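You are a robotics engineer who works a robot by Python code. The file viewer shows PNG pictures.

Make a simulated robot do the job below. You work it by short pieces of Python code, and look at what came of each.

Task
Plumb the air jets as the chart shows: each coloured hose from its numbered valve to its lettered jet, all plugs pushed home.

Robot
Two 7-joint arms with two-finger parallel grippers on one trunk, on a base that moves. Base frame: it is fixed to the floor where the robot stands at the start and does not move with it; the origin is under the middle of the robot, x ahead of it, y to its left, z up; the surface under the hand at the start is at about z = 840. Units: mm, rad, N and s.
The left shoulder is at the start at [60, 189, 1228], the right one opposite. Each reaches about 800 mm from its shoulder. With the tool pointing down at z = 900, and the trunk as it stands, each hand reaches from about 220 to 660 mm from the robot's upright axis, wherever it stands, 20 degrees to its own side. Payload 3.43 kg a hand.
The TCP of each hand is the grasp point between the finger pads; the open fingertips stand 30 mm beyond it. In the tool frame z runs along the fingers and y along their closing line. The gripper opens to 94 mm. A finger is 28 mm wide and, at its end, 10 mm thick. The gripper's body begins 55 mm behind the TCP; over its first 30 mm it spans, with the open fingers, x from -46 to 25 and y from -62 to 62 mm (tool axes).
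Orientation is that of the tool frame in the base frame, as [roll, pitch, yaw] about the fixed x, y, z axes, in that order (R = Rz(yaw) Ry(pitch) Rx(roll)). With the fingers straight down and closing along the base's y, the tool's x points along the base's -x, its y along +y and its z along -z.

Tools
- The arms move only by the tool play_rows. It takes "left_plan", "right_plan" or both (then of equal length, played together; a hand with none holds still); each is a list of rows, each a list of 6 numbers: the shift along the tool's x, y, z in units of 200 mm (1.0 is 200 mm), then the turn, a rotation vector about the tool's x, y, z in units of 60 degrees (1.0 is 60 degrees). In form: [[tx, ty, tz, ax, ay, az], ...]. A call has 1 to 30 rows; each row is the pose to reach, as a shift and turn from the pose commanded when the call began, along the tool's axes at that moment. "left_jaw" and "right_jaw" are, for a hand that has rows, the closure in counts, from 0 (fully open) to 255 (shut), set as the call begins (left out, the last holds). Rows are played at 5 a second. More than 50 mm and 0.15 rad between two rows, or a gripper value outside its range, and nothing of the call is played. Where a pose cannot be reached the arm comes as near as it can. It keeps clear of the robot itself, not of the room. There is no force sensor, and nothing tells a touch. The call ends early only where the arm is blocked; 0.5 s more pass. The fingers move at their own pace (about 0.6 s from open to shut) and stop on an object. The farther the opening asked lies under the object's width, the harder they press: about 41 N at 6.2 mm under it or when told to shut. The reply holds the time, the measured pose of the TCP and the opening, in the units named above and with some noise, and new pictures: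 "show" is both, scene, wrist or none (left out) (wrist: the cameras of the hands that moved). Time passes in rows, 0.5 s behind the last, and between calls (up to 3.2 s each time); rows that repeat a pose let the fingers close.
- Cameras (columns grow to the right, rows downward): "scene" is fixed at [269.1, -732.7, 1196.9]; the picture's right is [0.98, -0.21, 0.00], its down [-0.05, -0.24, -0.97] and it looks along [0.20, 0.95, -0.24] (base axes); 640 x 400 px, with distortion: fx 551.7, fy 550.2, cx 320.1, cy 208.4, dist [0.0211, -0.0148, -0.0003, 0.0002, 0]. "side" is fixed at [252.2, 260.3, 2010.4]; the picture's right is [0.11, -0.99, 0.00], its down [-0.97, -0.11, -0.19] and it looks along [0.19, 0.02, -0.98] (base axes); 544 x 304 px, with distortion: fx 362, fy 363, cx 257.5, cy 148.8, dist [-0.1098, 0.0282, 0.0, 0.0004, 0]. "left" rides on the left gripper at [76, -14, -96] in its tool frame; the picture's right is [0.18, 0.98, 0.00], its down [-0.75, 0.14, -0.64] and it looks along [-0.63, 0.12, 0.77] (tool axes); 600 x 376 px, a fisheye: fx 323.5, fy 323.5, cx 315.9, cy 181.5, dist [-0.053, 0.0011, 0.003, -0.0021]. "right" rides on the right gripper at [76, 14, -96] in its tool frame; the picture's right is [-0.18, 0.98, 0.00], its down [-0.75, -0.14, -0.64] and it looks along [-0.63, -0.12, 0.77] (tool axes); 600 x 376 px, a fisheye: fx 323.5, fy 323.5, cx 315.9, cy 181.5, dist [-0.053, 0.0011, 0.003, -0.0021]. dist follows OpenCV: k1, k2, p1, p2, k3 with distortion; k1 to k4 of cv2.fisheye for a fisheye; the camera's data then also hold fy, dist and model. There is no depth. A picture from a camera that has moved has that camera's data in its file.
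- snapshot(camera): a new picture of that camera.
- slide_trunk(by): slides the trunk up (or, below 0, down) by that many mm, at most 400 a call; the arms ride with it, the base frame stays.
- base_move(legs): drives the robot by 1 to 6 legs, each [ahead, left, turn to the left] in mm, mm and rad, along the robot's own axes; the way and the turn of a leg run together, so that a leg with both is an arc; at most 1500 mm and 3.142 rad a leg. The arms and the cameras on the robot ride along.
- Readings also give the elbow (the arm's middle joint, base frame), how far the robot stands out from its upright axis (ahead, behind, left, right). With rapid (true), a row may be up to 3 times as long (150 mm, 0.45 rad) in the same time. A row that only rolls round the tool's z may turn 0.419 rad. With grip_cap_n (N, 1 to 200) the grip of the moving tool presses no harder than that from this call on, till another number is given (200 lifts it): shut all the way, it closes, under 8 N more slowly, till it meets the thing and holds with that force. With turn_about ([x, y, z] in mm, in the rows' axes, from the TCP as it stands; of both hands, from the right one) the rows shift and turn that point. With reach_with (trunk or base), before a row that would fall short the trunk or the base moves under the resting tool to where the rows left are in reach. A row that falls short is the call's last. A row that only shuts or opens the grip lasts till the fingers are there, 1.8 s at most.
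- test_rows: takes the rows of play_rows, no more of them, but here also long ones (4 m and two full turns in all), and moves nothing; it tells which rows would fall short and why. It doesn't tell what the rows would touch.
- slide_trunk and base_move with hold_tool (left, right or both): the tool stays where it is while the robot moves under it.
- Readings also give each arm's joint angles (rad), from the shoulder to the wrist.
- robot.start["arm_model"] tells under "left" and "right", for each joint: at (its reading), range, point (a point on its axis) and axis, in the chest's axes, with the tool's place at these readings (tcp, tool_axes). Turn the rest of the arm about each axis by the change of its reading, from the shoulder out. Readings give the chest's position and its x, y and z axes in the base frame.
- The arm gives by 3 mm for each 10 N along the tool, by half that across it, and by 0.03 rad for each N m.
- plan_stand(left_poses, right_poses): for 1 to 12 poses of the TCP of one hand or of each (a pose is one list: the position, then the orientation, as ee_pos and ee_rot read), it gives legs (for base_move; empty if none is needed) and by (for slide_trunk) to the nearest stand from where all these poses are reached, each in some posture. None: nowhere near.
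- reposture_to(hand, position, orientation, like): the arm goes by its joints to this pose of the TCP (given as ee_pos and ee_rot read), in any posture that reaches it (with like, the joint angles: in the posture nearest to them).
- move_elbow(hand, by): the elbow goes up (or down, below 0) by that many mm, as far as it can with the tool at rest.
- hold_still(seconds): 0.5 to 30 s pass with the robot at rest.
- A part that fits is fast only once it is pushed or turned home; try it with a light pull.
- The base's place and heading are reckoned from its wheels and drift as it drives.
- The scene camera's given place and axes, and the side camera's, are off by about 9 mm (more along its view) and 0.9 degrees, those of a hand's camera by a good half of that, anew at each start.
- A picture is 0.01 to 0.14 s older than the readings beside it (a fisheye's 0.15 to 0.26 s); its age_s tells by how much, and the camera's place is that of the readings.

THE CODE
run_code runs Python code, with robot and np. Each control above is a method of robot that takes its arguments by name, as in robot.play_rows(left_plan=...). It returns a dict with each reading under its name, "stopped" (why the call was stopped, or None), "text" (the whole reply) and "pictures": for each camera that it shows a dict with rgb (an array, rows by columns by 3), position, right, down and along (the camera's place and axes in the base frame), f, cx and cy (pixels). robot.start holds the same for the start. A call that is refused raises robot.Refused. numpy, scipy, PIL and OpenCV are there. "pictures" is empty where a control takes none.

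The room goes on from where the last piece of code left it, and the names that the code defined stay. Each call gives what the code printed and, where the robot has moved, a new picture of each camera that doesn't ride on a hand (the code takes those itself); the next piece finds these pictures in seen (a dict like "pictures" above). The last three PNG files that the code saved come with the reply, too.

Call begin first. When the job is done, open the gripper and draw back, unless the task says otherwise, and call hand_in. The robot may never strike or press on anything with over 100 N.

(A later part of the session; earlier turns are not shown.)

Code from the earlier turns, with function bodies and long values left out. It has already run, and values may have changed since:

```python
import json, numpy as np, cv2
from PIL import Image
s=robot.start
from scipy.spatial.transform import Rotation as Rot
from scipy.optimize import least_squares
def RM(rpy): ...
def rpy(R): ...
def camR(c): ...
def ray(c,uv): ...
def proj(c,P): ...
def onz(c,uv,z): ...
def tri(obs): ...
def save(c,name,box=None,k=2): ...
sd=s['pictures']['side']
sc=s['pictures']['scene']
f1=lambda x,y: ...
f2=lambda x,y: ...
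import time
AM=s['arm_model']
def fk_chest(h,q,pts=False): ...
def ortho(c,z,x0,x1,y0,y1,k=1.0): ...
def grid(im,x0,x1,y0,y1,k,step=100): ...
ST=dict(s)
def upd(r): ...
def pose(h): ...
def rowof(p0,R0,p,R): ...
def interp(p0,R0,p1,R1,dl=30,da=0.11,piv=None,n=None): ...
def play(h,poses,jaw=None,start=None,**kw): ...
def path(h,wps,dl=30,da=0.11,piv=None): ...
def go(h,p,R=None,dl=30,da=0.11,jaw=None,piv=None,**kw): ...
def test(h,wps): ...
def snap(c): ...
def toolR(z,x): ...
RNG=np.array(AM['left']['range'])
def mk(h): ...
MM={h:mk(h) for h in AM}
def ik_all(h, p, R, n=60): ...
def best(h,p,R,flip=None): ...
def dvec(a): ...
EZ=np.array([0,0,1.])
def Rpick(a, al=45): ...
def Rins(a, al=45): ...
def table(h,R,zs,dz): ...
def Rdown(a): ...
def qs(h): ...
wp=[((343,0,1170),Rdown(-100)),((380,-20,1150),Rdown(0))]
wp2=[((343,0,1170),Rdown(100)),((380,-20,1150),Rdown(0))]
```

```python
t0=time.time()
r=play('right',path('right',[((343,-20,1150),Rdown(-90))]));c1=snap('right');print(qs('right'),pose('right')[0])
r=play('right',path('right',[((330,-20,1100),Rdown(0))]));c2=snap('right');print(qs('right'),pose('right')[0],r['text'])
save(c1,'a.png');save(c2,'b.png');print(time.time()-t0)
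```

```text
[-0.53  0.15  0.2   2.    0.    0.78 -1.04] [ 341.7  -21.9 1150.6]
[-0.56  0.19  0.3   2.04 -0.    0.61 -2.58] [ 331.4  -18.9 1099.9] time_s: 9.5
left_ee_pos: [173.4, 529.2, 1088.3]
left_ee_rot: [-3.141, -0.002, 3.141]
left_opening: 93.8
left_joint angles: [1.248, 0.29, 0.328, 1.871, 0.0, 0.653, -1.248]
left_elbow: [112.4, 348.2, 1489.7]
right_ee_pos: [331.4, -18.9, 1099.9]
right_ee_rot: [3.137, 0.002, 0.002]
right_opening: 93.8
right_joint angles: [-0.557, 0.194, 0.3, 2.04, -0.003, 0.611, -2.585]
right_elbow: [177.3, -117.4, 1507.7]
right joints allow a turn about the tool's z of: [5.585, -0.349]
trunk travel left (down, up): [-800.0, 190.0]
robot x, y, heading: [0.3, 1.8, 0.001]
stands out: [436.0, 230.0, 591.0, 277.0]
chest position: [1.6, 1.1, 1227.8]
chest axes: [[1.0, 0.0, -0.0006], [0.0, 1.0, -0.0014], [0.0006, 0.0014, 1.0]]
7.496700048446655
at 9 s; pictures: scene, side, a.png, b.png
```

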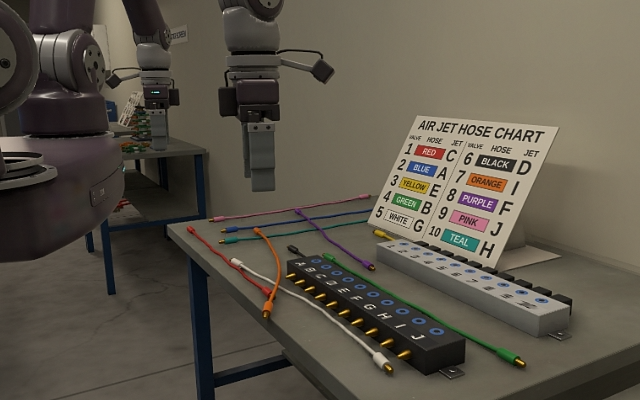

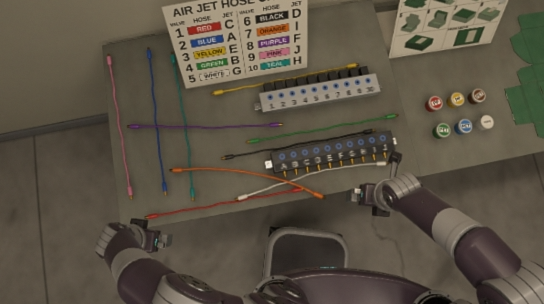

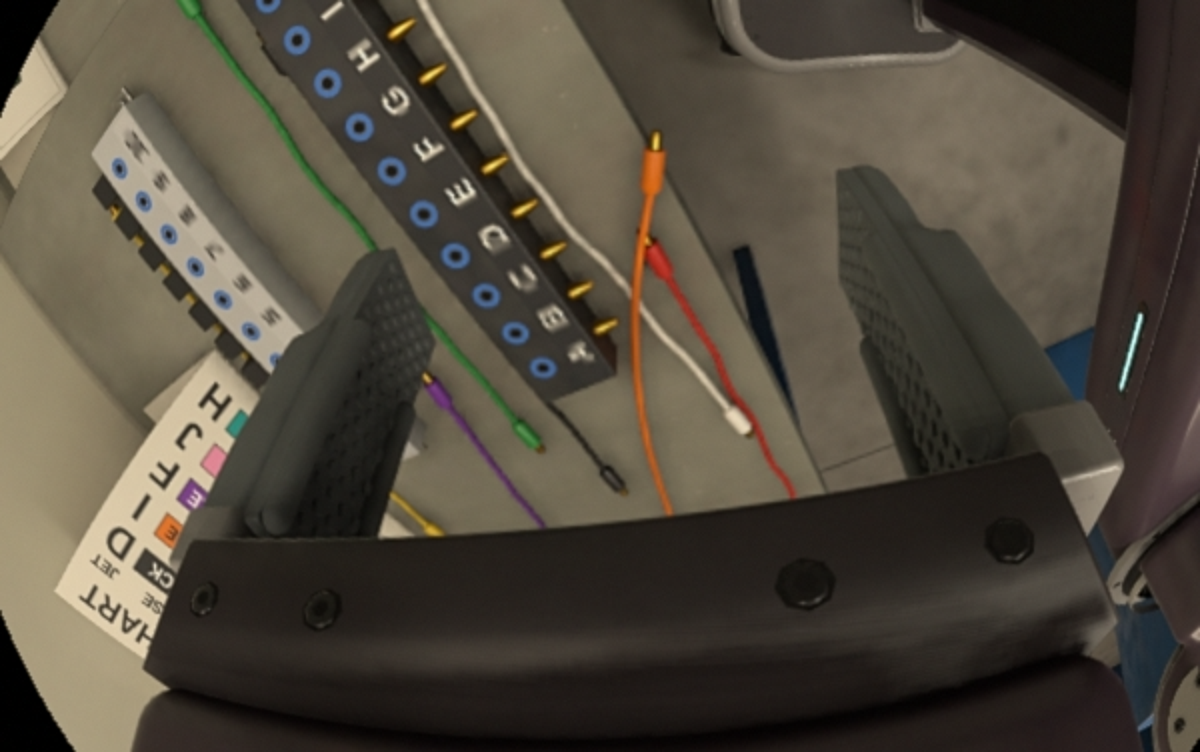

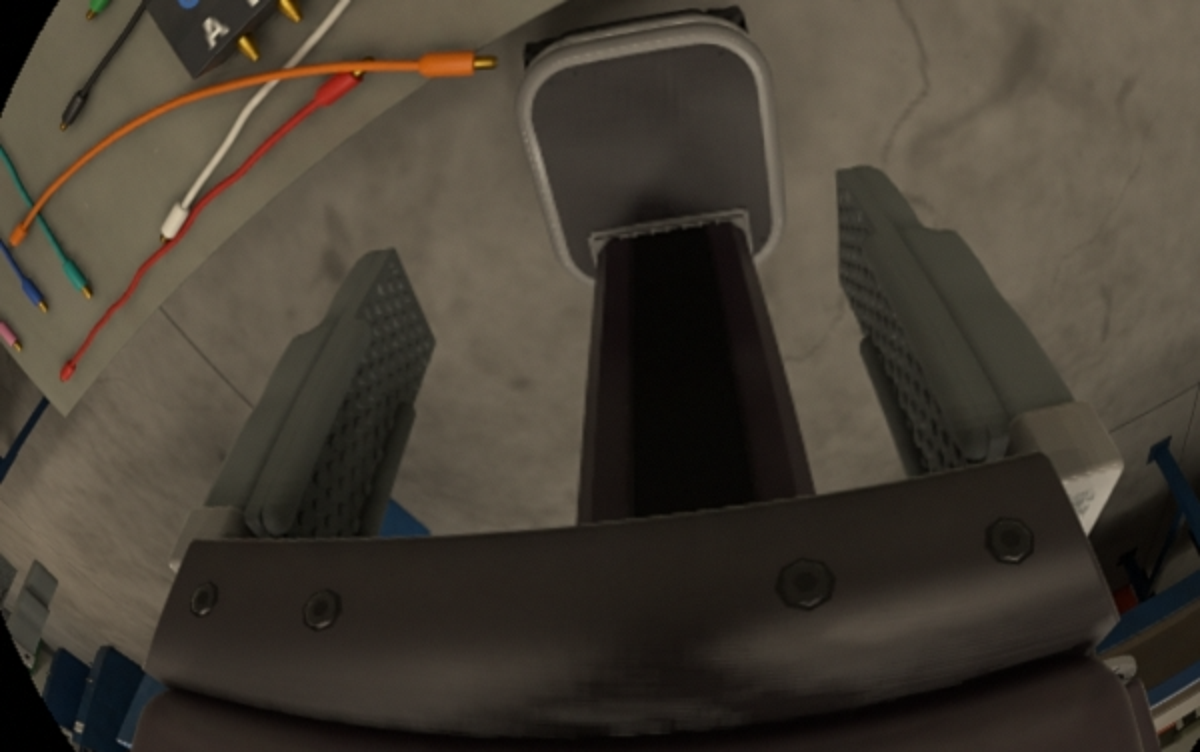

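```python
print('base front',tri([(c2,(315,11)),(sd,(305,229))]))
print('leg',tri([(c1,(371,124)),(sc,(206,398))]), onz(c1,[(371,124)],0))
r=play('right',path('right',[((343,-60,1120),Rdown(-90)),((343,-150,1120),Rdown(180))]));print(qs('right'))
r=upd(robot.base_move(legs=[[0,0,0.286]]));print(r['robot x, y, heading'])
r=upd(robot.base_move(legs=[[110,-60,0]]));print(r['text'])
```

```text
base front (array([230.85,   2.6 ,  76.01]), [array([-1.6, -1.1]), array([0.8, 1. ])])
leg (array([256.82, 345.65, 510.54]), [array([ 3.4, -0.1]), array([4.3, 0. ])]) [[222.77 649.93   0.  ]]
[-0.13  0.04  0.32  2.15  0.01  0.63  0.13]
[-0.1, -0.6, 0.291]
time_s: 18.8
left_ee_pos: [139.0, 529.7, 1088.7]
left_ee_rot: [-3.138, -0.003, -2.853]
left_opening: 93.8
left_joint angles: [1.25, 0.291, 0.328, 1.869, -0.002, 0.653, -1.248]
left_elbow: [130.7, 336.1, 1488.1]
right_ee_pos: [493.7, -74.4, 1118.4]
right_ee_rot: [3.139, -0.001, -2.857]
right_opening: 93.8
right_joint angles: [-0.129, 0.044, 0.319, 2.147, 0.007, 0.63, 0.127]
right_elbow: [319.9, -152.5, 1522.3]
trunk travel left (down, up): [-800.0, 190.0]
robot x, y, heading: [118.4, -26.1, 0.29]
stands out: [390.0, 248.0, 591.0, 263.0]
chest position: [124.4, -25.4, 1227.6]
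chest axes: [[0.959, 0.2835, -0.0018], [-0.2835, 0.959, -0.0005], [0.0016, 0.001, 1.0]]
at 19 s; pictures: scene, side
```

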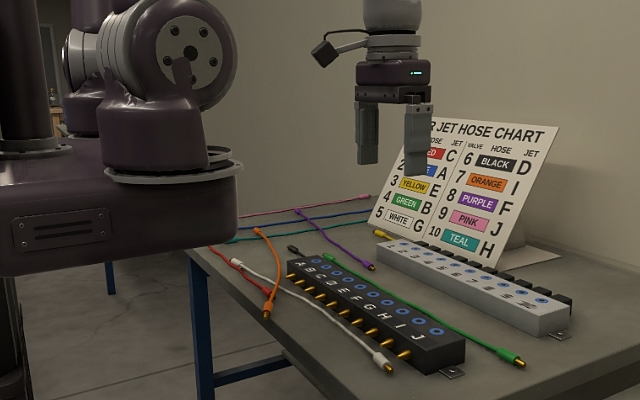

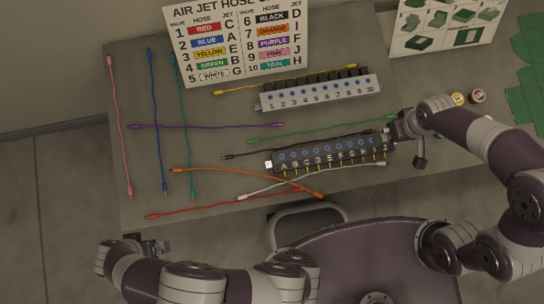

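```python
def Rz(a): return Rot.from_rotvec([0,0,a]).as_matrix()
WB={'R':Rz(-0.286),'t':np.zeros(3)}
def pose(h): return WB['R']@np.array(ST[h+'_ee_pos'],float)+WB['t'],WB['R']@RM(ST[h+'_ee_rot'])
def chest(): return WB['R']@np.array(ST['chest position'],float)+WB['t'],WB['R']@np.array(ST['chest axes']).T
def still(t=0.5): return upd(robot.hold_still(seconds=t))
for i in range(3):
    r=still(0.7);print(r['robot x, y, heading'],r['chest position'],r['right_ee_pos'])
    for h in('left','right'):
        c=snap(h);p=np.array(ST[h+'_ee_pos']);R=RM(ST[h+'_ee_rot'])
        print(h,R.T@(c['position']-p),np.round((R.T@camR(c)).T.ravel(),4).tolist())
for h in('left','right'):
    pc,Rc=chest();p,R=fk_chest(h,qs(h));print(h,Rc@p+pc,pose(h)[0],Rot.from_matrix((Rc@R).T@pose(h)[1]).as_rotvec().round(4).tolist())
save(snap('right'),'a.png')
```

```text
[118.3, -26.1, 0.29] [121.9, -25.3, 1227.1] [491.6, -73.8, 1118.4]
left [ 78.03 -14.45 -97.77] [0.1821, 0.9833, -0.0001, -0.7549, 0.1397, -0.6408, -0.63, 0.1167, 0.7678]
right [ 77.59  14.64 -98.14] [-0.1844, 0.9829, -0.0006, -0.7518, -0.1414, -0.6441, -0.6331, -0.1183, 0.7649]
[118.3, -26.1, 0.29] [121.8, -25.3, 1227.1] [491.4, -73.7, 1118.4]
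left [ 78.1  -14.33 -97.77] [0.1821, 0.9832, 0.0, -0.7548, 0.1398, -0.6408, -0.6301, 0.1167, 0.7678]
right [ 77.59  14.64 -98.14] [-0.1844, 0.9829, -0.0005, -0.7518, -0.1414, -0.6442, -0.6332, -0.1183, 0.7648]
[118.3, -26.1, 0.29] [121.8, -25.3, 1227.1] [491.4, -73.7, 1118.4]
left [ 78.1  -14.33 -97.77] [0.1821, 0.9833, -0.0001, -0.7548, 0.1398, -0.6409, -0.6301, 0.1168, 0.7678]
right [ 77.59  14.64 -98.14] [-0.1844, 0.9829, -0.0005, -0.7518, -0.1414, -0.6441, -0.6332, -0.1183, 0.7648]
left [ 281.17  468.3  1090.45] [ 281.89  468.4  1088.2 ] [0.0047, 0.0013, -0.001]
right [ 450.58 -211.5  1119.3 ] [ 450.65 -209.34 1118.4 ] [0.0023, -0.0001, -0.0007]
at 21 s; pictures: scene, side, a.png
```

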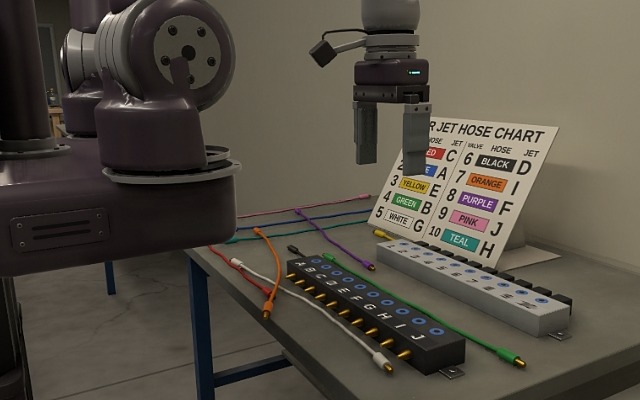

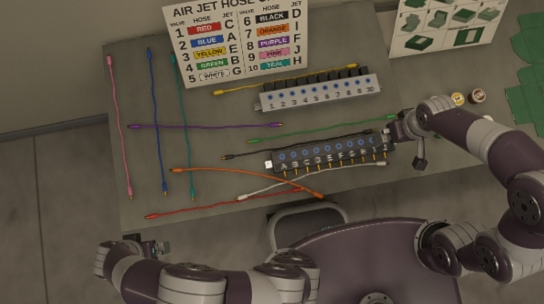

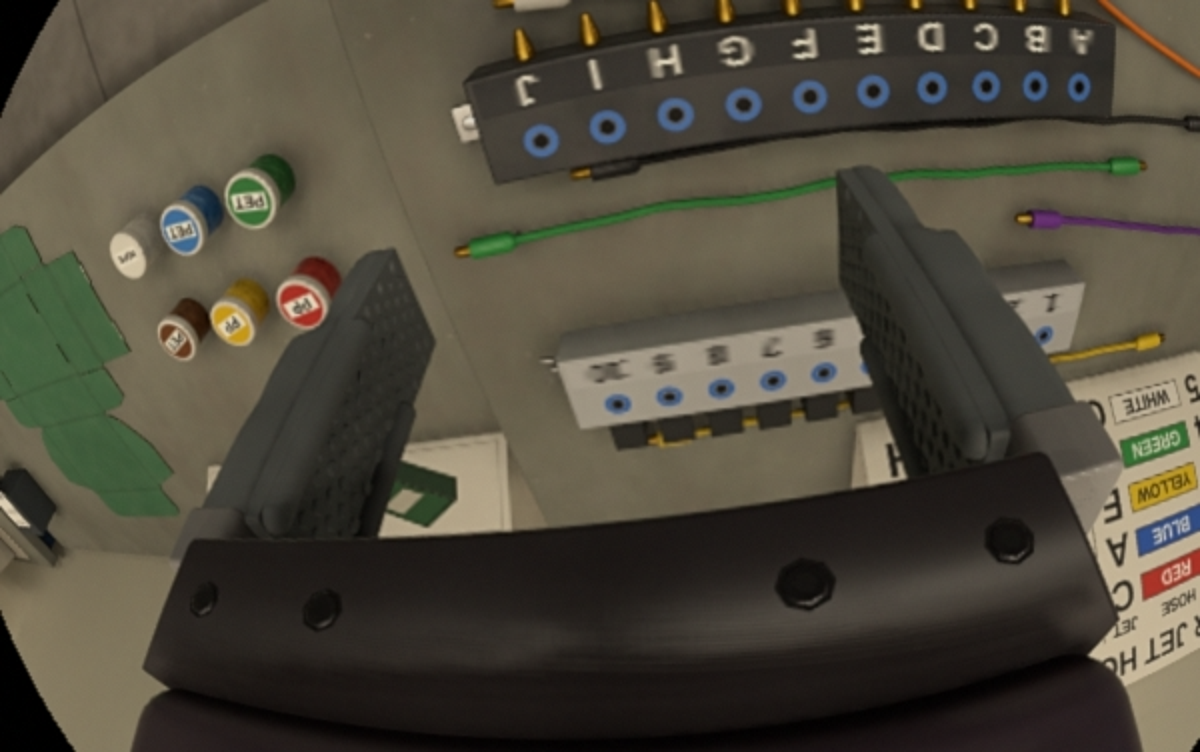

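```python
def snap(cn):
    c=dict(robot.snapshot(camera=cn)['pictures'][cn]);c['name']=cn
    c['rawp']=np.array(c['position'],float);u,_,v=np.linalg.svd(camR(c));c['rawR']=u@v
    if cn in('left','right'):
        c['eep']=np.array(ST[cn+'_ee_pos'],float);c['eeR']=RM(ST[cn+'_ee_rot']);c['q']=qs(cn)
    c['WB']=(WB['R'].copy(),WB['t'].copy())
    return place(c)
HE={}
def setcam(c,p,R):
    c['position']=p;c['right'],c['down'],c['along']=R.T;return c
def place(c):
    Rw,tw=c['WB'];p,R=c['rawp'],c['rawR']
    if c['name'] in HE:
        x=HE[c['name']];p=p+R@x[:3];R=R@Rot.from_rotvec(x[3:]).as_matrix()
    if c['name'] in('scene','side'): Rw,tw=Rz(-0.286),np.zeros(3)
    return setcam(c,Rw@p+tw,Rw@R)
def chk(h,p,R,flip=None):
    pc,Rc=chest();return best(h,Rc.T@(np.array(p,float)-pc),Rc.T@R,flip)
def tilt(az,t,yaw=0):
    # tool pointing to azimuth az, t degrees off straight down, camera on the low side; then rolled
    d=dvec(az);t=np.radians(t);return toolR(np.sin(t)*d-np.cos(t)*EZ,-np.cos(t)*d-np.sin(t)*EZ)@Rz(np.radians(yaw))
CAL=[]
wps=[((470,-150,1040),tilt(0,0)),((490,-60,990),tilt(0,0)),((480,-60,970),tilt(0,25)),((480,-150,960),tilt(0,45)),((480,-200,970),tilt(30,35)),((600,-150,980),tilt(0,25)),((660,-150,960),tilt(0,45)),((620,-200,990),tilt(45,25)),((520,-200,1000),tilt(90,10)),((520,-100,1020),tilt(90,30)),((500,-200,1040),tilt(-30,10))]
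print(test('right',wps)['text'])
for p,R in wps: print(chk('right',p,R))
```

```text
right hand would fall short: row 5, 6, 8, 11 (row 5: joint 3, 7 at its end (1 is at the shoulder); short by 52.0 mm and 0.559 rad; another posture of the arm reaches the last pose; with reach_with the robot looks for a place from which the rows are in reach)
(array([-0.32,  0.29,  0.41,  2.02,  0.  ,  0.42,  0.32]), np.float64(0.5408834928665174))
(array([-0.53,  0.54,  0.41,  1.77,  0.  ,  0.42,  0.53]), np.float64(0.5410346445623204))
(array([-0.7 ,  0.32,  0.8 ,  1.83,  1.07, -0.32, -0.4 ]), np.float64(0.63833817651699))
(array([-0.54,  0.32,  1.05,  1.97,  0.46, -0.96,  0.12]), np.float64(0.5911708069713244))
(array([ 0.05,  0.16,  1.04,  1.99, -0.54, -0.65, -0.04]), np.float64(0.4753344630784034))
(array([-0.28,  0.51,  0.57,  1.71,  0.98, -0.14, -0.72]), np.float64(0.8289046477085875))
(array([-0.28,  0.63,  0.73,  1.52,  0.39, -0.53, -0.14]), np.float64(0.931233790358502))
(array([ 0.03,  0.64,  0.38,  1.7 , -1.9 , -0.33,  1.15]), np.float64(0.8361070945558898))
(array([-0.04,  0.61,  0.19,  2.01,  0.49,  0.38, -1.99]), np.float64(0.5575324930270034))
(array([-0.13,  0.38,  0.62,  1.72, -2.1 , -0.61,  0.78]), np.float64(0.6986899315909936))
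(array([-0.22,  0.2 ,  0.56,  1.97, -0.39,  0.31,  1.11]), np.float64(0.5144660028305104))
at 21 s; pictures: scene, side
```

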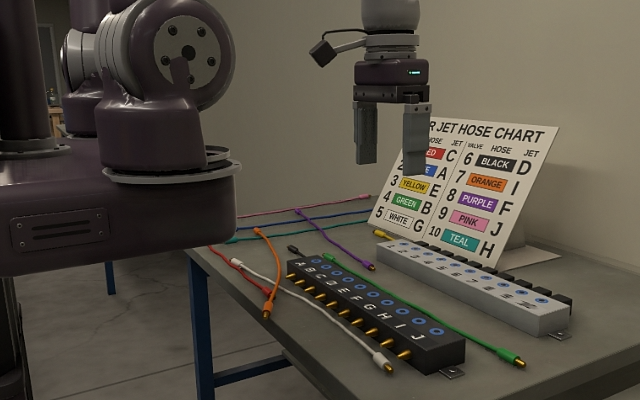

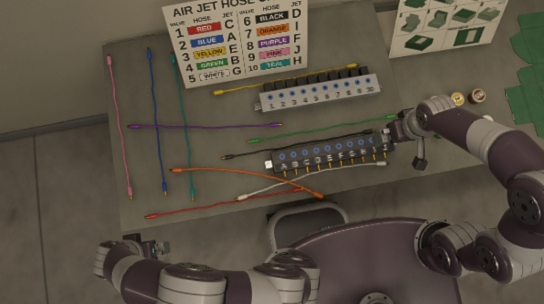

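```python
def fkW(h,q):
    pc,Rc=chest();p,R=fk_chest(h,q);return Rc@p+pc,Rc@R
GP=np.array([[x,y,30] for x in(-14,14) for y in(-57,57)]+[[x,y,-55] for x in(-46,25) for y in(-62,62)]+[[115,y,z] for y in(-35,35) for z in(-100,-135)]+[[80,0,-95]],float)
def pickq(h,p,R,flip=None,w=0.12,q0=None):
    pc,Rc=chest();o,mg=ik_all(h,Rc.T@(np.array(p,float)-pc),Rc.T@R,80)
    if len(o)==0: return None,-9
    q0=qs(h) if q0 is None else q0
    m=mg.min(1);sc_=np.minimum(m,0.5)-w*np.linalg.norm((o-q0)*[1,1,1,1,.5,1,.5],axis=1)+0.3*np.minimum(abs(o[:,5]),0.5)-10*(m<0.02)
    if flip is not None: sc_=np.where((o[:,5]<0)==flip,sc_,-99)
    i=np.argmax(sc_);return o[i],m[i]
def sweep(h,q0,q1):
    P=np.array([(lambda pr:GP@pr[1].T+pr[0])(fkW(h,q0+(q1-q0)*t)) for t in np.linspace(0,1,21)]).reshape(-1,3)
    return P.min(0),P.max(0)
def jgo(h,p,R,flip=None,zmin=900,q=None):
    p=np.array(p,float)
    if q is None:
        q,m=pickq(h,p,R,flip)
        if m<0.02: raise RuntimeError('no posture %s'%m)
    lo,hi=sweep(h,qs(h),q)
    if lo[2]<zmin: raise RuntimeError('low sweep %s %s'%(lo,hi))
    pb=WB['R'].T@(p-WB['t']);Rb=WB['R'].T@R
    r=upd(robot.reposture_to(hand=h,position=[float(x) for x in pb],orientation=[float(x) for x in rpy(Rb)],like=[float(x) for x in q]))
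    return r
t0=time.time()
for i,(p,R) in enumerate(wps):
    try:
        r=jgo('right',p,R);still(0.8);c=snap('right');CAL.append(c);print(i,pose('right')[0]-p,qs('right'))
    except Exception as e: print(i,e)
print(time.time()-t0,ST['time_s'])
def mosaic(ims,name,nc=3,k=1):
    ims=[i['rgb'] if isinstance(i,dict) else i for i in ims];h_=max(i.shape[0] for i in ims);w_=max(i.shape[1] for i in ims)
    nr=-(-len(ims)//nc);M=np.zeros((nr*h_,nc*w_,3),np.uint8)
    for j,i in enumerate(ims): M[j//nc*h_:j//nc*h_+i.shape[0],j%nc*w_:j%nc*w_+i.shape[1]]=i
    save(M,name,k=k)
mosaic(CAL,'a.png',3,0.75)
```

```text
0 [0.58 1.72 1.4 ] [-0.31  0.27  0.43  2.    0.    0.43  0.31]
1 [-0.68 -0.09  0.4 ] [-0.53  0.49  0.45  1.76  0.    0.44  0.53]
2 [-1.48  1.11  0.  ] [-0.69  0.46  0.52  2.03  0.92 -0.34 -0.24]
3 [1.02 0.   0.2 ] [-0.53  0.34  0.96  2.06  0.45 -0.98  0.13]
4 [-0.33  1.1   0.8 ] [ 0.05  0.22  0.9   2.09 -0.53 -0.67 -0.06]
5 [-0.1   0.17 -0.6 ] [-0.28  0.57  0.43  1.82  0.85 -0.15 -0.59]
6 [ 0.78  0.2  -1.1 ] [-0.27  0.71  0.53  1.68  0.36 -0.56 -0.11]
7 [ 2.43 -1.17  0.  ] [ 0.04  0.35  0.87  1.36  0.9   0.41 -1.63]
8 [1.09 0.17 0.  ] [-0.03  0.33  0.65  1.72  0.39  0.47 -1.89]
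9 [ 0.1  -0.41 -0.1 ] [-0.13  0.38  0.6   1.74  1.03  0.61 -2.36]
10 [ 0.6  -0.05  0.6 ] [-0.21  0.22  0.5   2.   -0.39  0.32  1.1 ]
30.71279215812683 48.4
at 48 s; pictures: scene, side, a.png
```

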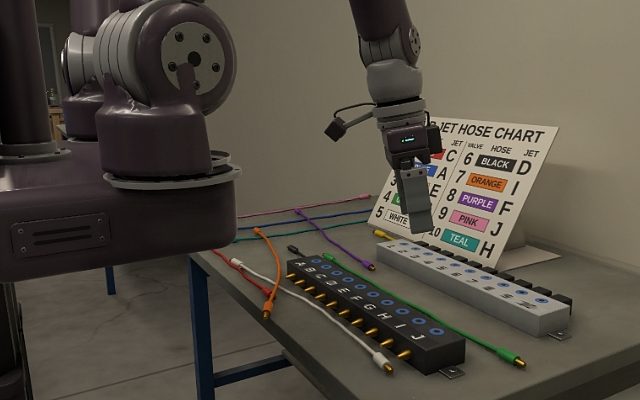

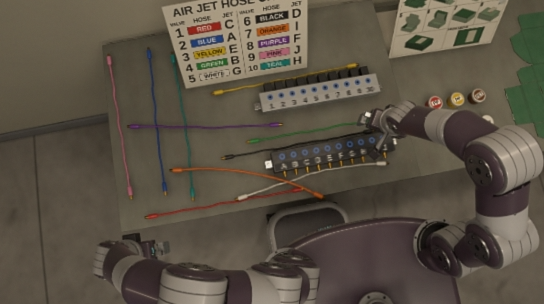

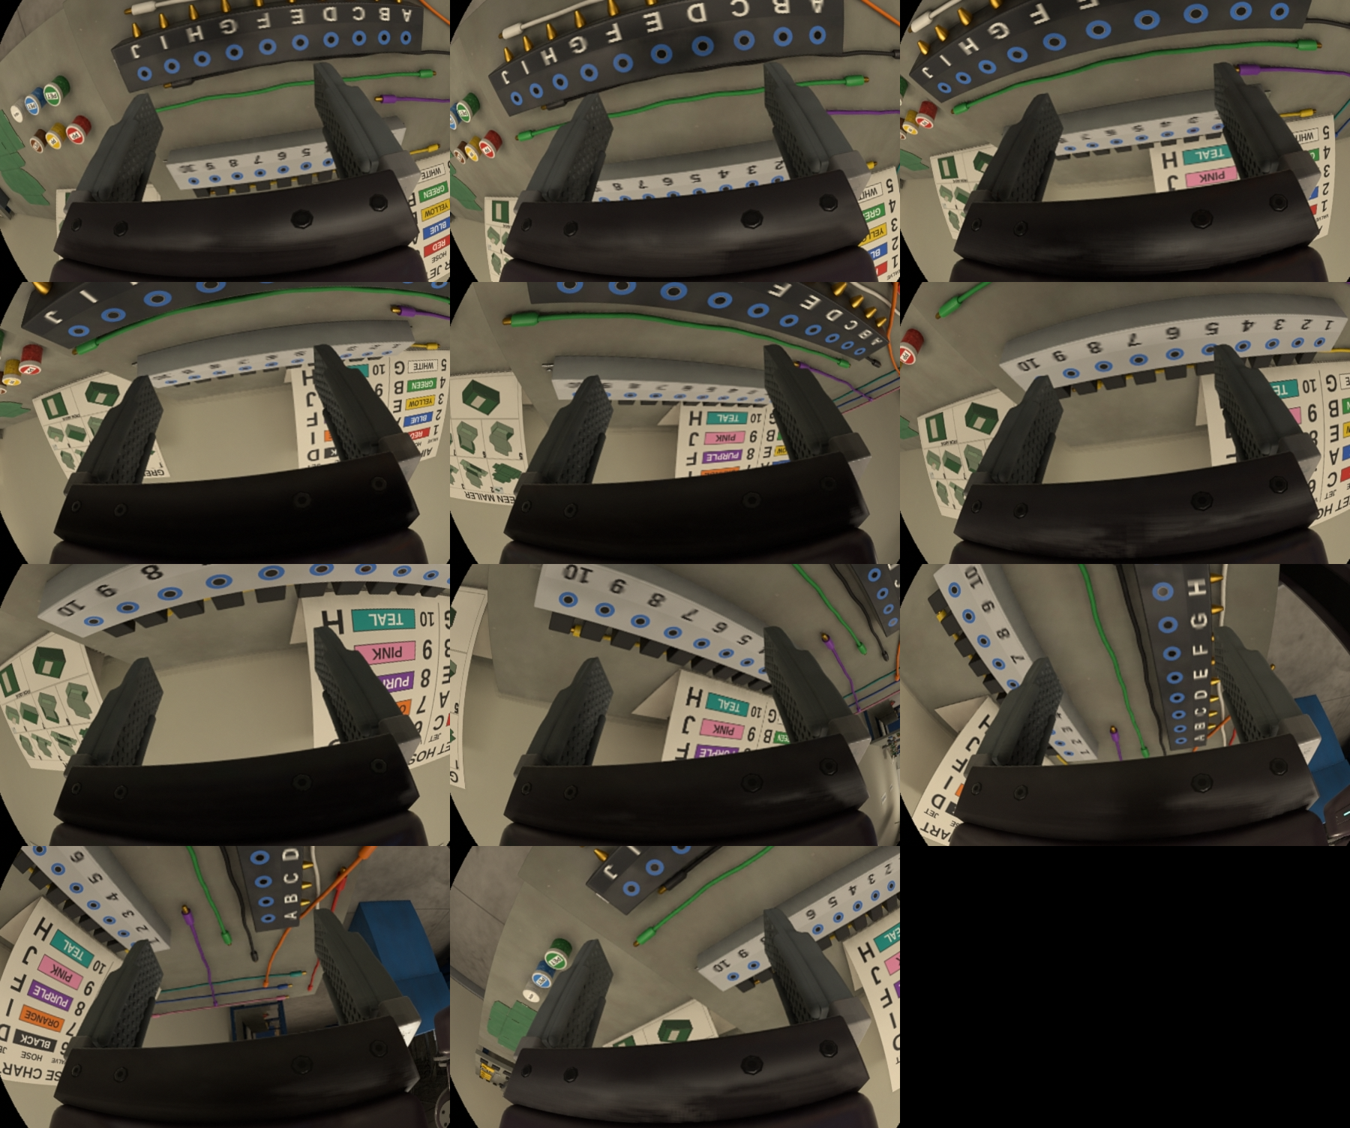

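```python
jgo('right',(420,-420,1120),tilt(0,0))
wl=[((450,250,1080),tilt(0,0)),((470,20,1040),tilt(0,0)),((490,-30,990),tilt(0,0)),((440,-20,970),tilt(0,25)),((440,-50,960),tilt(0,40)),((600,-30,980),tilt(0,20)),((600,-20,980),tilt(-40,25)),((640,0,960),tilt(-70,40)),((600,60,990),tilt(-90,25)),((520,100,1000),tilt(-90,10)),((560,50,1060),tilt(-90,-10)),((500,50,1040),tilt(30,10))]
for i,(p,R) in enumerate(wl):
    try:
        r=jgo('left',p,R);still(0.8);c=snap('left');CAL.append(c);print(i,pose('left')[0]-p,qs('left'))
    except Exception as e: print(i,e)
print(ST['chest position'])
mosaic([c for c in CAL if c['name']=='left'],'a.png',3,0.75)
```

```text
0 [ 1.93  0.16 -1.1 ] [ 0.41  0.19  0.32  2.09  0.    0.54 -0.41]
1 [ 1.98 -0.46 -0.6 ] [-0.35  0.3   0.38  2.02  0.    0.44  0.34]
2 [ 1.85 -0.6  -1.2 ] [-0.46  0.5   0.41  1.84  0.    0.39  0.46]
3 [-0.38 -0.35  0.7 ] [-0.68  0.28  0.74  2.11  0.68 -0.43 -0.01]
4 [ 0.23 -0.86  1.2 ] [-0.91  0.41  0.82  2.03  0.81 -0.78  0.14]
5 low sweep [ 264.86 -181.62  897.45] [ 624.42   32.58 1066.98]
6 [-0.12 -0.16  1.3 ] [-0.25  0.25  1.08  1.25  0.84  0.25 -1.23]
7 [1.26 0.41 0.3 ] [-0.01  0.69  0.69  1.26 -1.85 -0.68  0.81]
8 [-0.3  -1.72  0.7 ] [ 0.04  0.66  0.44  1.47 -2.44 -0.72  0.96]
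9 [ 0.75 -0.05  0.5 ] [ 0.02  0.44  0.45  1.85  0.41  0.44 -1.96]
10 [ 0.83  0.85 -0.3 ] [-0.28  0.48  0.28  1.69 -0.24  0.75 -1.1 ]
11 [-0.02 -0.13  0.6 ] [-0.31  0.19  0.58  1.92 -0.39  0.36  1.19]
[121.9, -28.1, 1225.0]
at 80 s; pictures: scene, side, a.png
```

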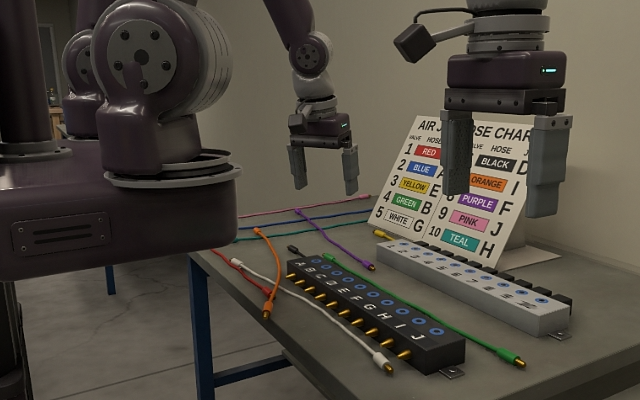

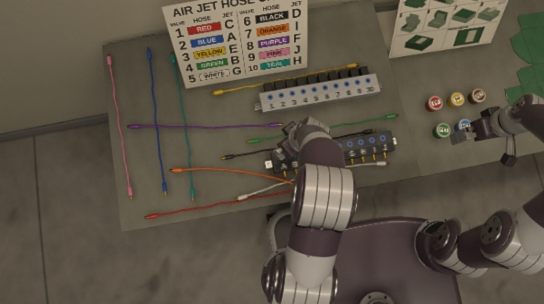

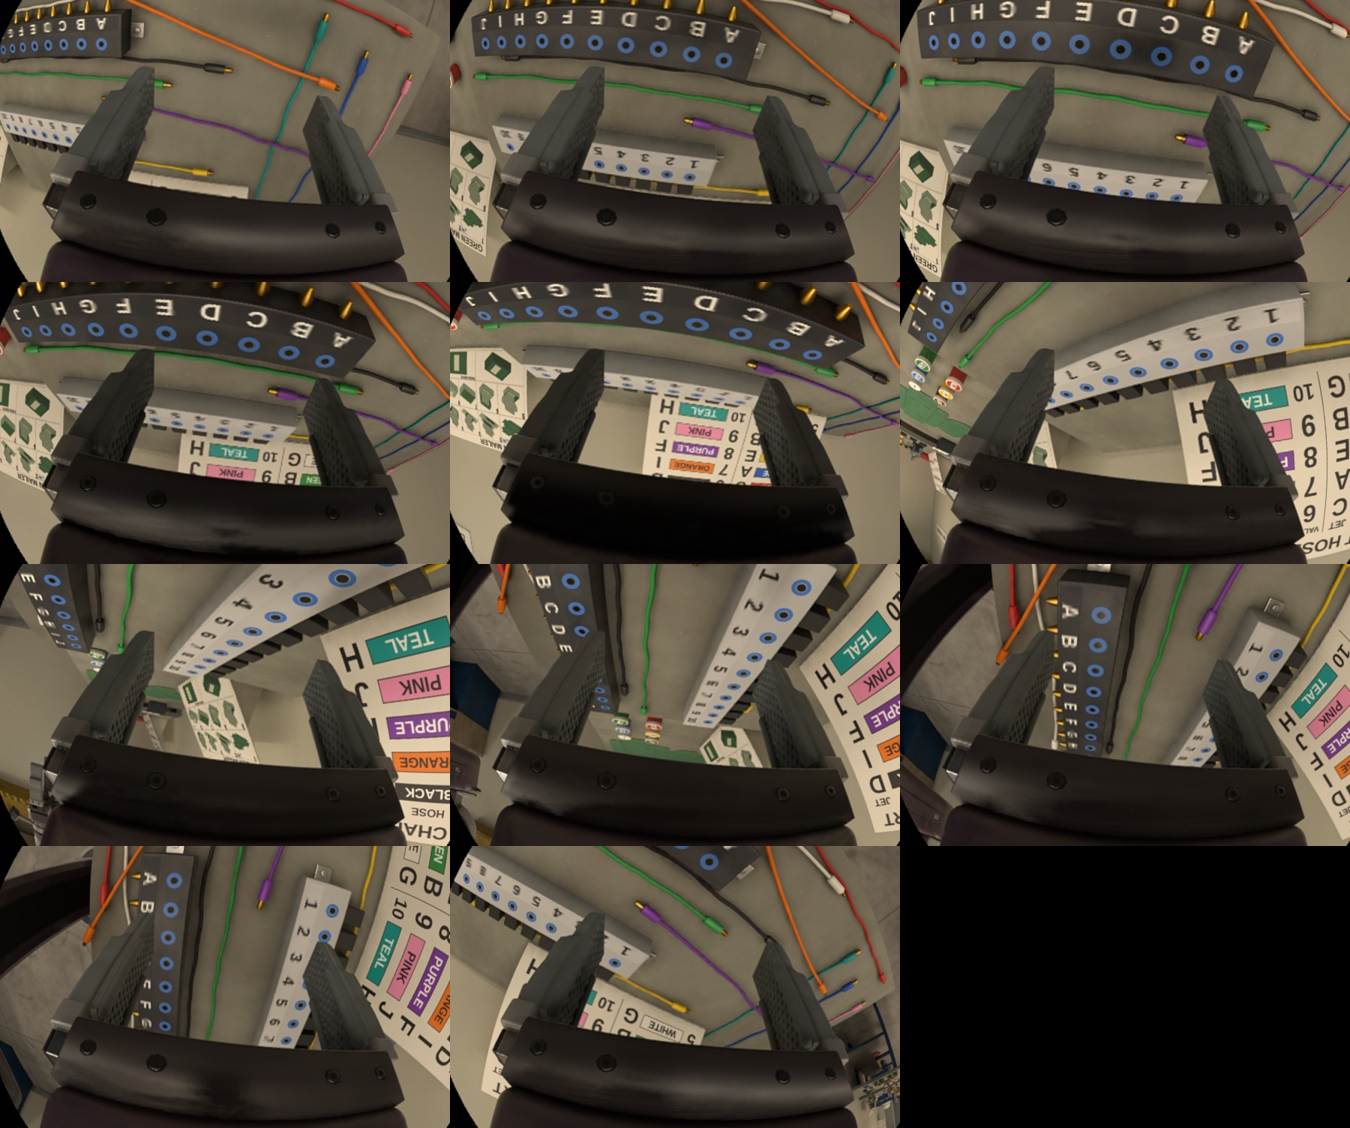

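```python
def blueness(im):
    f=im.astype(np.float32);return (f[...,2]-f[...,0])
def patch(c,P,half=16,res=0.4):
    g=np.arange(-half,half+1e-6,res);Y,X=np.meshgrid(g,g)
    uv=proj(c,np.c_[P[0]+X.ravel(),P[1]+Y.ravel(),np.full(X.size,P[2])]).astype(np.float32).reshape(*X.shape,2)
    ok=(uv[...,0]>0)&(uv[...,0]<c['rgb'].shape[1]-1)&(uv[...,1]>0)&(uv[...,1]<c['rgb'].shape[0]-1)
    return cv2.remap(c['rgb'],uv[...,0],uv[...,1],cv2.INTER_LINEAR),ok,g
RI,RO=4.3,9.5
def ringfind(c,P,search=6,res=0.4,thr=0.8):
    d=P-c['position'];dist=np.linalg.norm(d)
    if d@c['along']<20 or -d[2]/dist<0.2: return None
    im,ok,g=patch(c,P,12+search,res);b=blueness(im)
    gt=np.arange(-12,12+1e-6,res);rr=np.hypot(*np.meshgrid(gt,gt));T=cv2.GaussianBlur(((rr>RI)&(rr<RO)).astype(np.float32),(0,0),2)
    m=cv2.matchTemplate(b,T,cv2.TM_CCOEFF_NORMED);i,j=np.unravel_index(np.argmax(m),m.shape)
    if m[i,j]<thr or i in(0,m.shape[0]-1) or j in(0,m.shape[1]-1): return None
    n=len(gt)
    if not ok[i+4:i+n-4,j+4:j+n-4].all(): return None
    sub=lambda a,b_,c_:0.5*(a-c_)/(a-2*b_+c_)
    di=sub(m[i-1,j],m[i,j],m[i+1,j]);dj=sub(m[i,j-1],m[i,j],m[i,j+1])
    Q=P+np.array([g[0]+12+(i+di)*res,g[0]+12+(j+dj)*res,0])
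    return Q,proj(c,Q)[0],m[i,j]
def socks(m):
    # m: jet A x,y,z, angle, valve 1 x,y,z, angle, pitch
    k=np.arange(10)[:,None]
    return np.r_[m[0:3]+k*m[8]*np.array([np.sin(m[3]),-np.cos(m[3]),0]),m[4:7]+k*m[8]*np.array([np.sin(m[7]),-np.cos(m[7]),0])]
c0,c1_=CAL[0],CAL[1]
print(tri([(c0,(144/.75,74/.75)),(c1_,((517-450)/.75,98/.75))]),tri([(c0,(405/.75,37/.75)),(c1_,((817-450)/.75,35/.75))]),tri([(c0,(194/.75,181/.75)),(CAL[5],((1072-900)/.75,(373-282)/.75))]))
B=(380,800,-350,150)
Image.fromarray(grid(ortho(c0,870,*B,2),*B,2,50)).save('a.png')
```

```text
(array([ 487.05, -267.28,  878.96]), [array([-0.1, -0.7]), array([0.2, 0.7])]) (array([479.75,  65.67, 886.81]), [array([0. , 0.3]), array([-0. , -0.4])]) (array([1053.87, -412.87,  571.22]), [array([2.7, 2.2]), array([-3.4, -2.1])])
at 80 s; pictures: a.png
```

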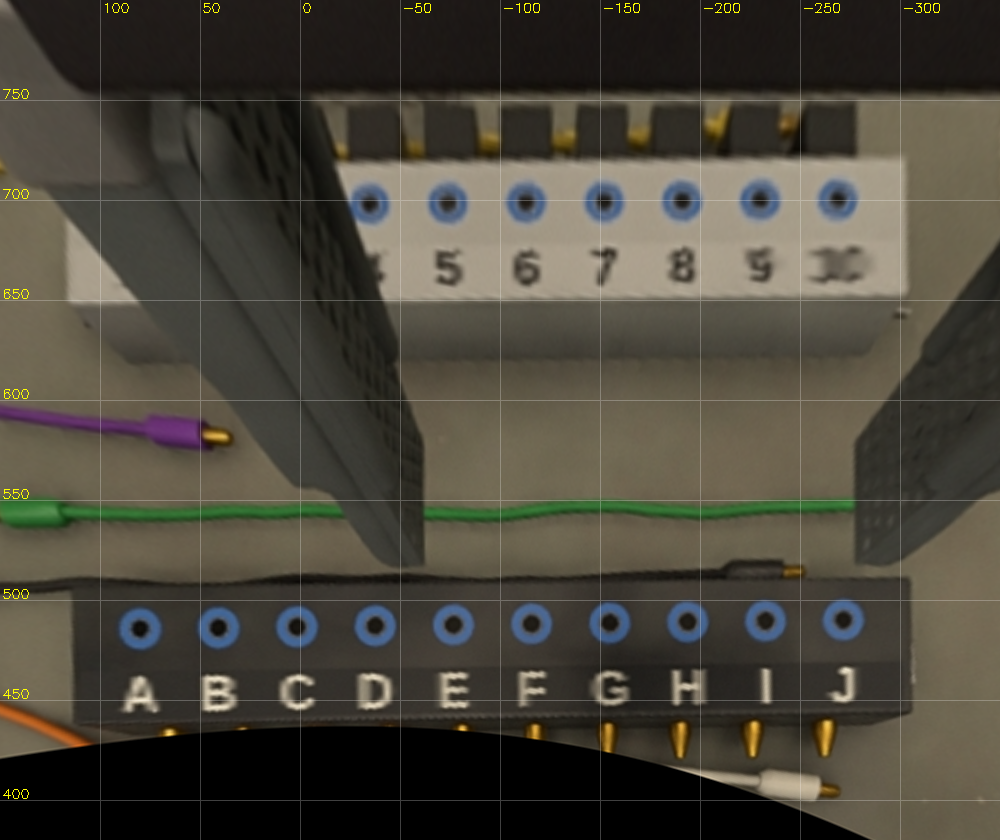

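```python
M0=np.array([484,70,879,0.012,690,72,879,0.012,37.6])
for h in('left','right'): HE[h]=np.zeros(6)
def detect(c,S,search=6,thr=0.8):
    o={}
    for k,P in enumerate(S):
        f=ringfind(c,P,search,thr=thr)
        if f is not None:o[k]=f[1]
    c['obs']=o;return o
def cam_with(c,he,d=None,src='cam'):
    Rw,tw=c['WB'];p,R=c['rawp'],c['rawR']
    if src=='ee':
        p=c['eep']+c['eeR']@XN[c['name']][0]
    p=p+R@he[:3];R=R@Rot.from_rotvec(he[3:]).as_matrix();p=Rw@p+tw;R=Rw@R
    if d is not None: p=p+d[:3];R=Rot.from_rotvec(d[3:]).as_matrix()@R
    return setcam(dict(c),p,R)
XN={h:(np.mean([c['eeR'].T@(c['rawp']-c['eep']) for c in CAL if c['name']==h],0),Rot.from_matrix([c['eeR'].T@c['rawR'] for c in CAL if c['name']==h]).mean().as_matrix()) for h in('left','right')}
for h in XN: print(h,XN[h][0],np.std([c['eeR'].T@(c['rawp']-c['eep']) for c in CAL if c['name']==h],0),np.std([Rot.from_matrix(XN[h][1].T@c['eeR'].T@c['rawR']).as_rotvec() for c in CAL if c['name']==h],0)*1000)
def ba(CS,M,per=False,src='cam',sp=0.5,sa=0.002):
    def f(x):
        S=socks(x[:9]);out=[]
        for i,c in enumerate(CS):
            if not c['obs']: continue
            he=x[9:15] if c['name']=='left' else x[15:21]
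            d=x[21+6*i:27+6*i] if per else None
            ks=list(c['obs']);out.append((proj(cam_with(c,he,d,src),S[ks])-np.array([c['obs'][k] for k in ks])).ravel()/0.2)
        if per: out.append((x[21:].reshape(-1,6)/([sp]*3+[sa]*3)).ravel())
        return np.concatenate(out)
    x0=np.r_[M,HE['left'],HE['right'],np.zeros(6*len(CS) if per else 0)]
    r=least_squares(f,x0,loss='soft_l1',f_scale=3,x_scale='jac');n=len(r.fun)-(6*len(CS) if per else 0)
    return r.x,np.sqrt(np.mean(r.fun[:n]**2))*0.2,np.median(abs(r.fun[:n]))*0.2
M=M0
for it,se in enumerate((12,8,5)):
    for c in CAL: place(c);detect(c,socks(M),se,0.7 if it<2 else 0.82)
    x,rms,med=ba(CAL,M);M=x[:9];HE['left']=x[9:15];HE['right']=x[15:21]
    print([len(c['obs']) for c in CAL],rms,med,np.round(x,4).tolist())
x,rms,med=ba(CAL,M,src='ee');print('ee',rms,med,np.round(x,4).tolist())
x,rms,med=ba(CAL,M,True);print('per',rms,med,np.round(x[:21],4).tolist());print(x[21:].reshape(-1,6)*[1,1,1,1e3,1e3,1e3])
```

```text
left [ 77.03 -14.76 -96.33] [1.   0.76 0.67] [1.24 1.3  1.35]
right [ 76.38  15.54 -96.61] [1.1  1.18 0.78] [0.91 1.07 1.12]
[17, 18, 17, 3, 6, 9, 0, 11, 15, 5, 9, 14, 16, 16, 17, 15, 11, 12, 16, 12, 12, 8] 0.5951505388423274 0.3715852930019139 [489.5557, 68.015, 876.8506, 0.0064, 689.4999, 68.8534, 876.6858, 0.0059, 36.8757, 0.472, 0.6102, 6.8457, 0.0017, 0.0089, -0.0005, 3.4698, 0.9004, 10.2901, -0.0017, -0.0072, 0.0032]
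[17, 18, 17, 12, 14, 9, 5, 11, 15, 9, 9, 13, 16, 16, 17, 17, 11, 14, 16, 12, 12, 8] 0.6095340704227197 0.3938497573233519 [489.5101, 67.9238, 876.799, 0.0071, 689.3927, 69.013, 876.7355, 0.007, 36.8771, 0.4137, 0.5921, 6.7481, 0.0016, 0.0094, -0.001, 3.1227, 0.5818, 10.2648, -0.0032, -0.0058, 0.0026]
[17, 10, 17, 3, 11, 9, 5, 11, 15, 9, 9, 9, 16, 16, 15, 10, 11, 11, 11, 11, 12, 8] 0.6161709306055823 0.3780752711371207 [489.5884, 67.8858, 876.8636, 0.0067, 689.5965, 68.8295, 876.7501, 0.0064, 36.8606, 0.1851, 0.8446, 6.7244, 0.0022, 0.0101, -0.0003, 3.1369, 0.8357, 10.3535, -0.0022, -0.0061, 0.0032]
ee 0.7607630450638507 0.4533953636412207 [490.1228, 68.4037, 876.3345, 0.008, 690.4728, 69.5023, 875.7711, 0.0089, 37.048, 1.6245, 0.2647, 6.9881, 0.0008, 0.0074, -0.0024, 3.556, 1.8094, 11.0977, 0.0012, -0.0081, -0.0003]
per 0.07285756468614223 0.032998409401614026 [489.9523, 68.0252, 876.9487, 0.0057, 689.7928, 68.9769, 876.8916, 0.0046, 36.9266, 1.559, 0.5769, 7.0764, 0.0011, 0.0054, -0.0011, 3.4488, 0.832, 10.2458, -0.0032, -0.0074, 0.0029]
[[-0.33 -0.31 -0.23  0.25  1.23 -1.37]
 [ 0.08 -0.05  0.3  -0.68 -0.59 -0.1 ]
 [-0.58  0.07 -0.1  -0.6   0.01  0.26]
 [ 0.24 -0.48 -0.02 -1.13 -0.35  0.64]
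 [ 0.38  0.88  0.17  0.28 -1.05 -0.38]
 [-0.4   0.51  0.46  1.31 -0.39  0.27]
 [-0.01 -0.65 -0.29 -0.67  0.67 -1.81]
 [-0.24 -0.15 -0.22 -1.34 -0.91  0.4 ]
 [ 0.37 -0.23 -0.13 -0.97  1.54  0.54]
 [-0.55 -0.08  0.57  0.29  1.06  0.93]
 [ 0.88 -0.24 -0.35  0.17 -0.65 -0.57]
 [-0.12  0.42 -0.01  1.18 -0.21 -0.1 ]
 [ 0.23  0.09  0.12 -0.07  0.22  2.01]
 [ 0.28 -0.23  0.22 -0.44 -1.   -0.36]
 [ 0.62  0.24  0.23  0.01 -1.17 -0.85]
 [ 0.12 -0.77  0.04 -2.08 -0.33 -2.13]
 [-0.32  0.45  0.23 -0.34  0.76 -1.15]
 [-0.66  0.23 -0.04 -0.66 -0.64 -1.2 ]
 [ 0.32 -0.12 -0.22  0.78 -0.24  1.66]
 [-0.06  0.13  0.17 -0.87 -1.15  1.88]
 [ 0.08  0.24 -1.01  2.94 -0.6  -0.65]
 [-0.29  0.07 -0.02  0.9   0.96 -0.74]]
at 80 s; pictures: none, as the robot has not moved
```

```python
HE['left']=x[9:15].copy();HE['right']=x[15:21].copy();M=x[:9].copy()
SK=np.array([[490,68-37*k,877] for k in range(10)]+[[690,68-37*k,877] for k in range(10)],float)
SI={**{l:i for i,l in enumerate('ABCDEFGHIJ')},**{i+1:10+i for i in range(10)}}
a=-(M[3]+M[7])/2;dR=Rz(a);dt=SK.mean(0)-dR@socks(M).mean(0)
WB['R']=dR@WB['R'];WB['t']=dR@WB['t']+dt;print(WB)
for c in CAL: c['WB']=(WB['R'].copy(),WB['t'].copy());place(c)
def pnp(c,sp=1.0,sa=0.002,search=5,thr=0.82,skip=()):
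    place(c);o=detect(c,SK,search,thr);ks=[k for k in o if k not in skip]
    if len(ks)<2: c['d']=None;return None
    p0,R0=c['position'].copy(),camR(c).copy();uv=np.array([o[k] for k in ks])
    def cc(d): return setcam(dict(c),p0+d[:3],Rot.from_rotvec(d[3:]).as_matrix()@R0)
    f=lambda d:np.r_[(proj(cc(d),SK[ks])-uv).ravel()/0.12,d/([sp]*3+[sa]*3)]
    r=least_squares(f,np.zeros(6),loss='soft_l1',f_scale=2,x_scale=[1,1,1,.003,.003,.003]);d=r.x
    c.update(cc(d));c['d']=d;c['rms']=np.sqrt(np.mean(r.fun[:-6]**2))*0.12;c['n']=len(ks)
    return d
for c in CAL: pnp(c)
print([(c['n'],round(c['rms'],2)) for c in CAL])
ims=[]
for i in(1,2,5,12,13,14,19,21):
    c=CAL[i];uv=proj(c,[[596,75,846]])[0];u,v=int(uv[0]),int(uv[1]);print(i,uv)
    im=Image.fromarray(c['rgb']).crop((u-40,v-30,u+40,v+30)).resize((400,300),Image.BICUBIC);ims.append(np.array(im))
mosaic(ims,'a.png',4)
```

```text
{'R': array([[ 0.96,  0.29,  0.  ],
       [-0.29,  0.96,  0.  ],
       [ 0.  ,  0.  ,  1.  ]]), 't': array([-0.22,  2.2 ,  0.08])}
[(17, np.float64(0.07)), (10, np.float64(0.04)), (17, np.float64(0.1)), (3, np.float64(0.03)), (11, np.float64(0.04)), (9, np.float64(0.12)), (5, np.float64(0.02)), (11, np.float64(0.05)), (15, np.float64(0.09)), (9, np.float64(0.04)), (9, np.float64(0.04)), (9, np.float64(0.03)), (16, np.float64(0.06)), (16, np.float64(0.09)), (15, np.float64(0.09)), (10, np.float64(0.02)), (11, np.float64(0.08)), (10, np.float64(0.05)), (11, np.float64(0.16)), (11, np.float64(0.06)), (12, np.float64(0.05)), (8, np.float64(0.06))]
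1 [475.13 142.83]
2 [470.37  85.2 ]
5 [577.08 -18.97]
12 [341.79 159.34]
13 [399.57 181.79]
14 [389.18 145.14]
19 [403.59  67.37]
21 [276.37  87.37]
at 80 s; pictures: a.png
```

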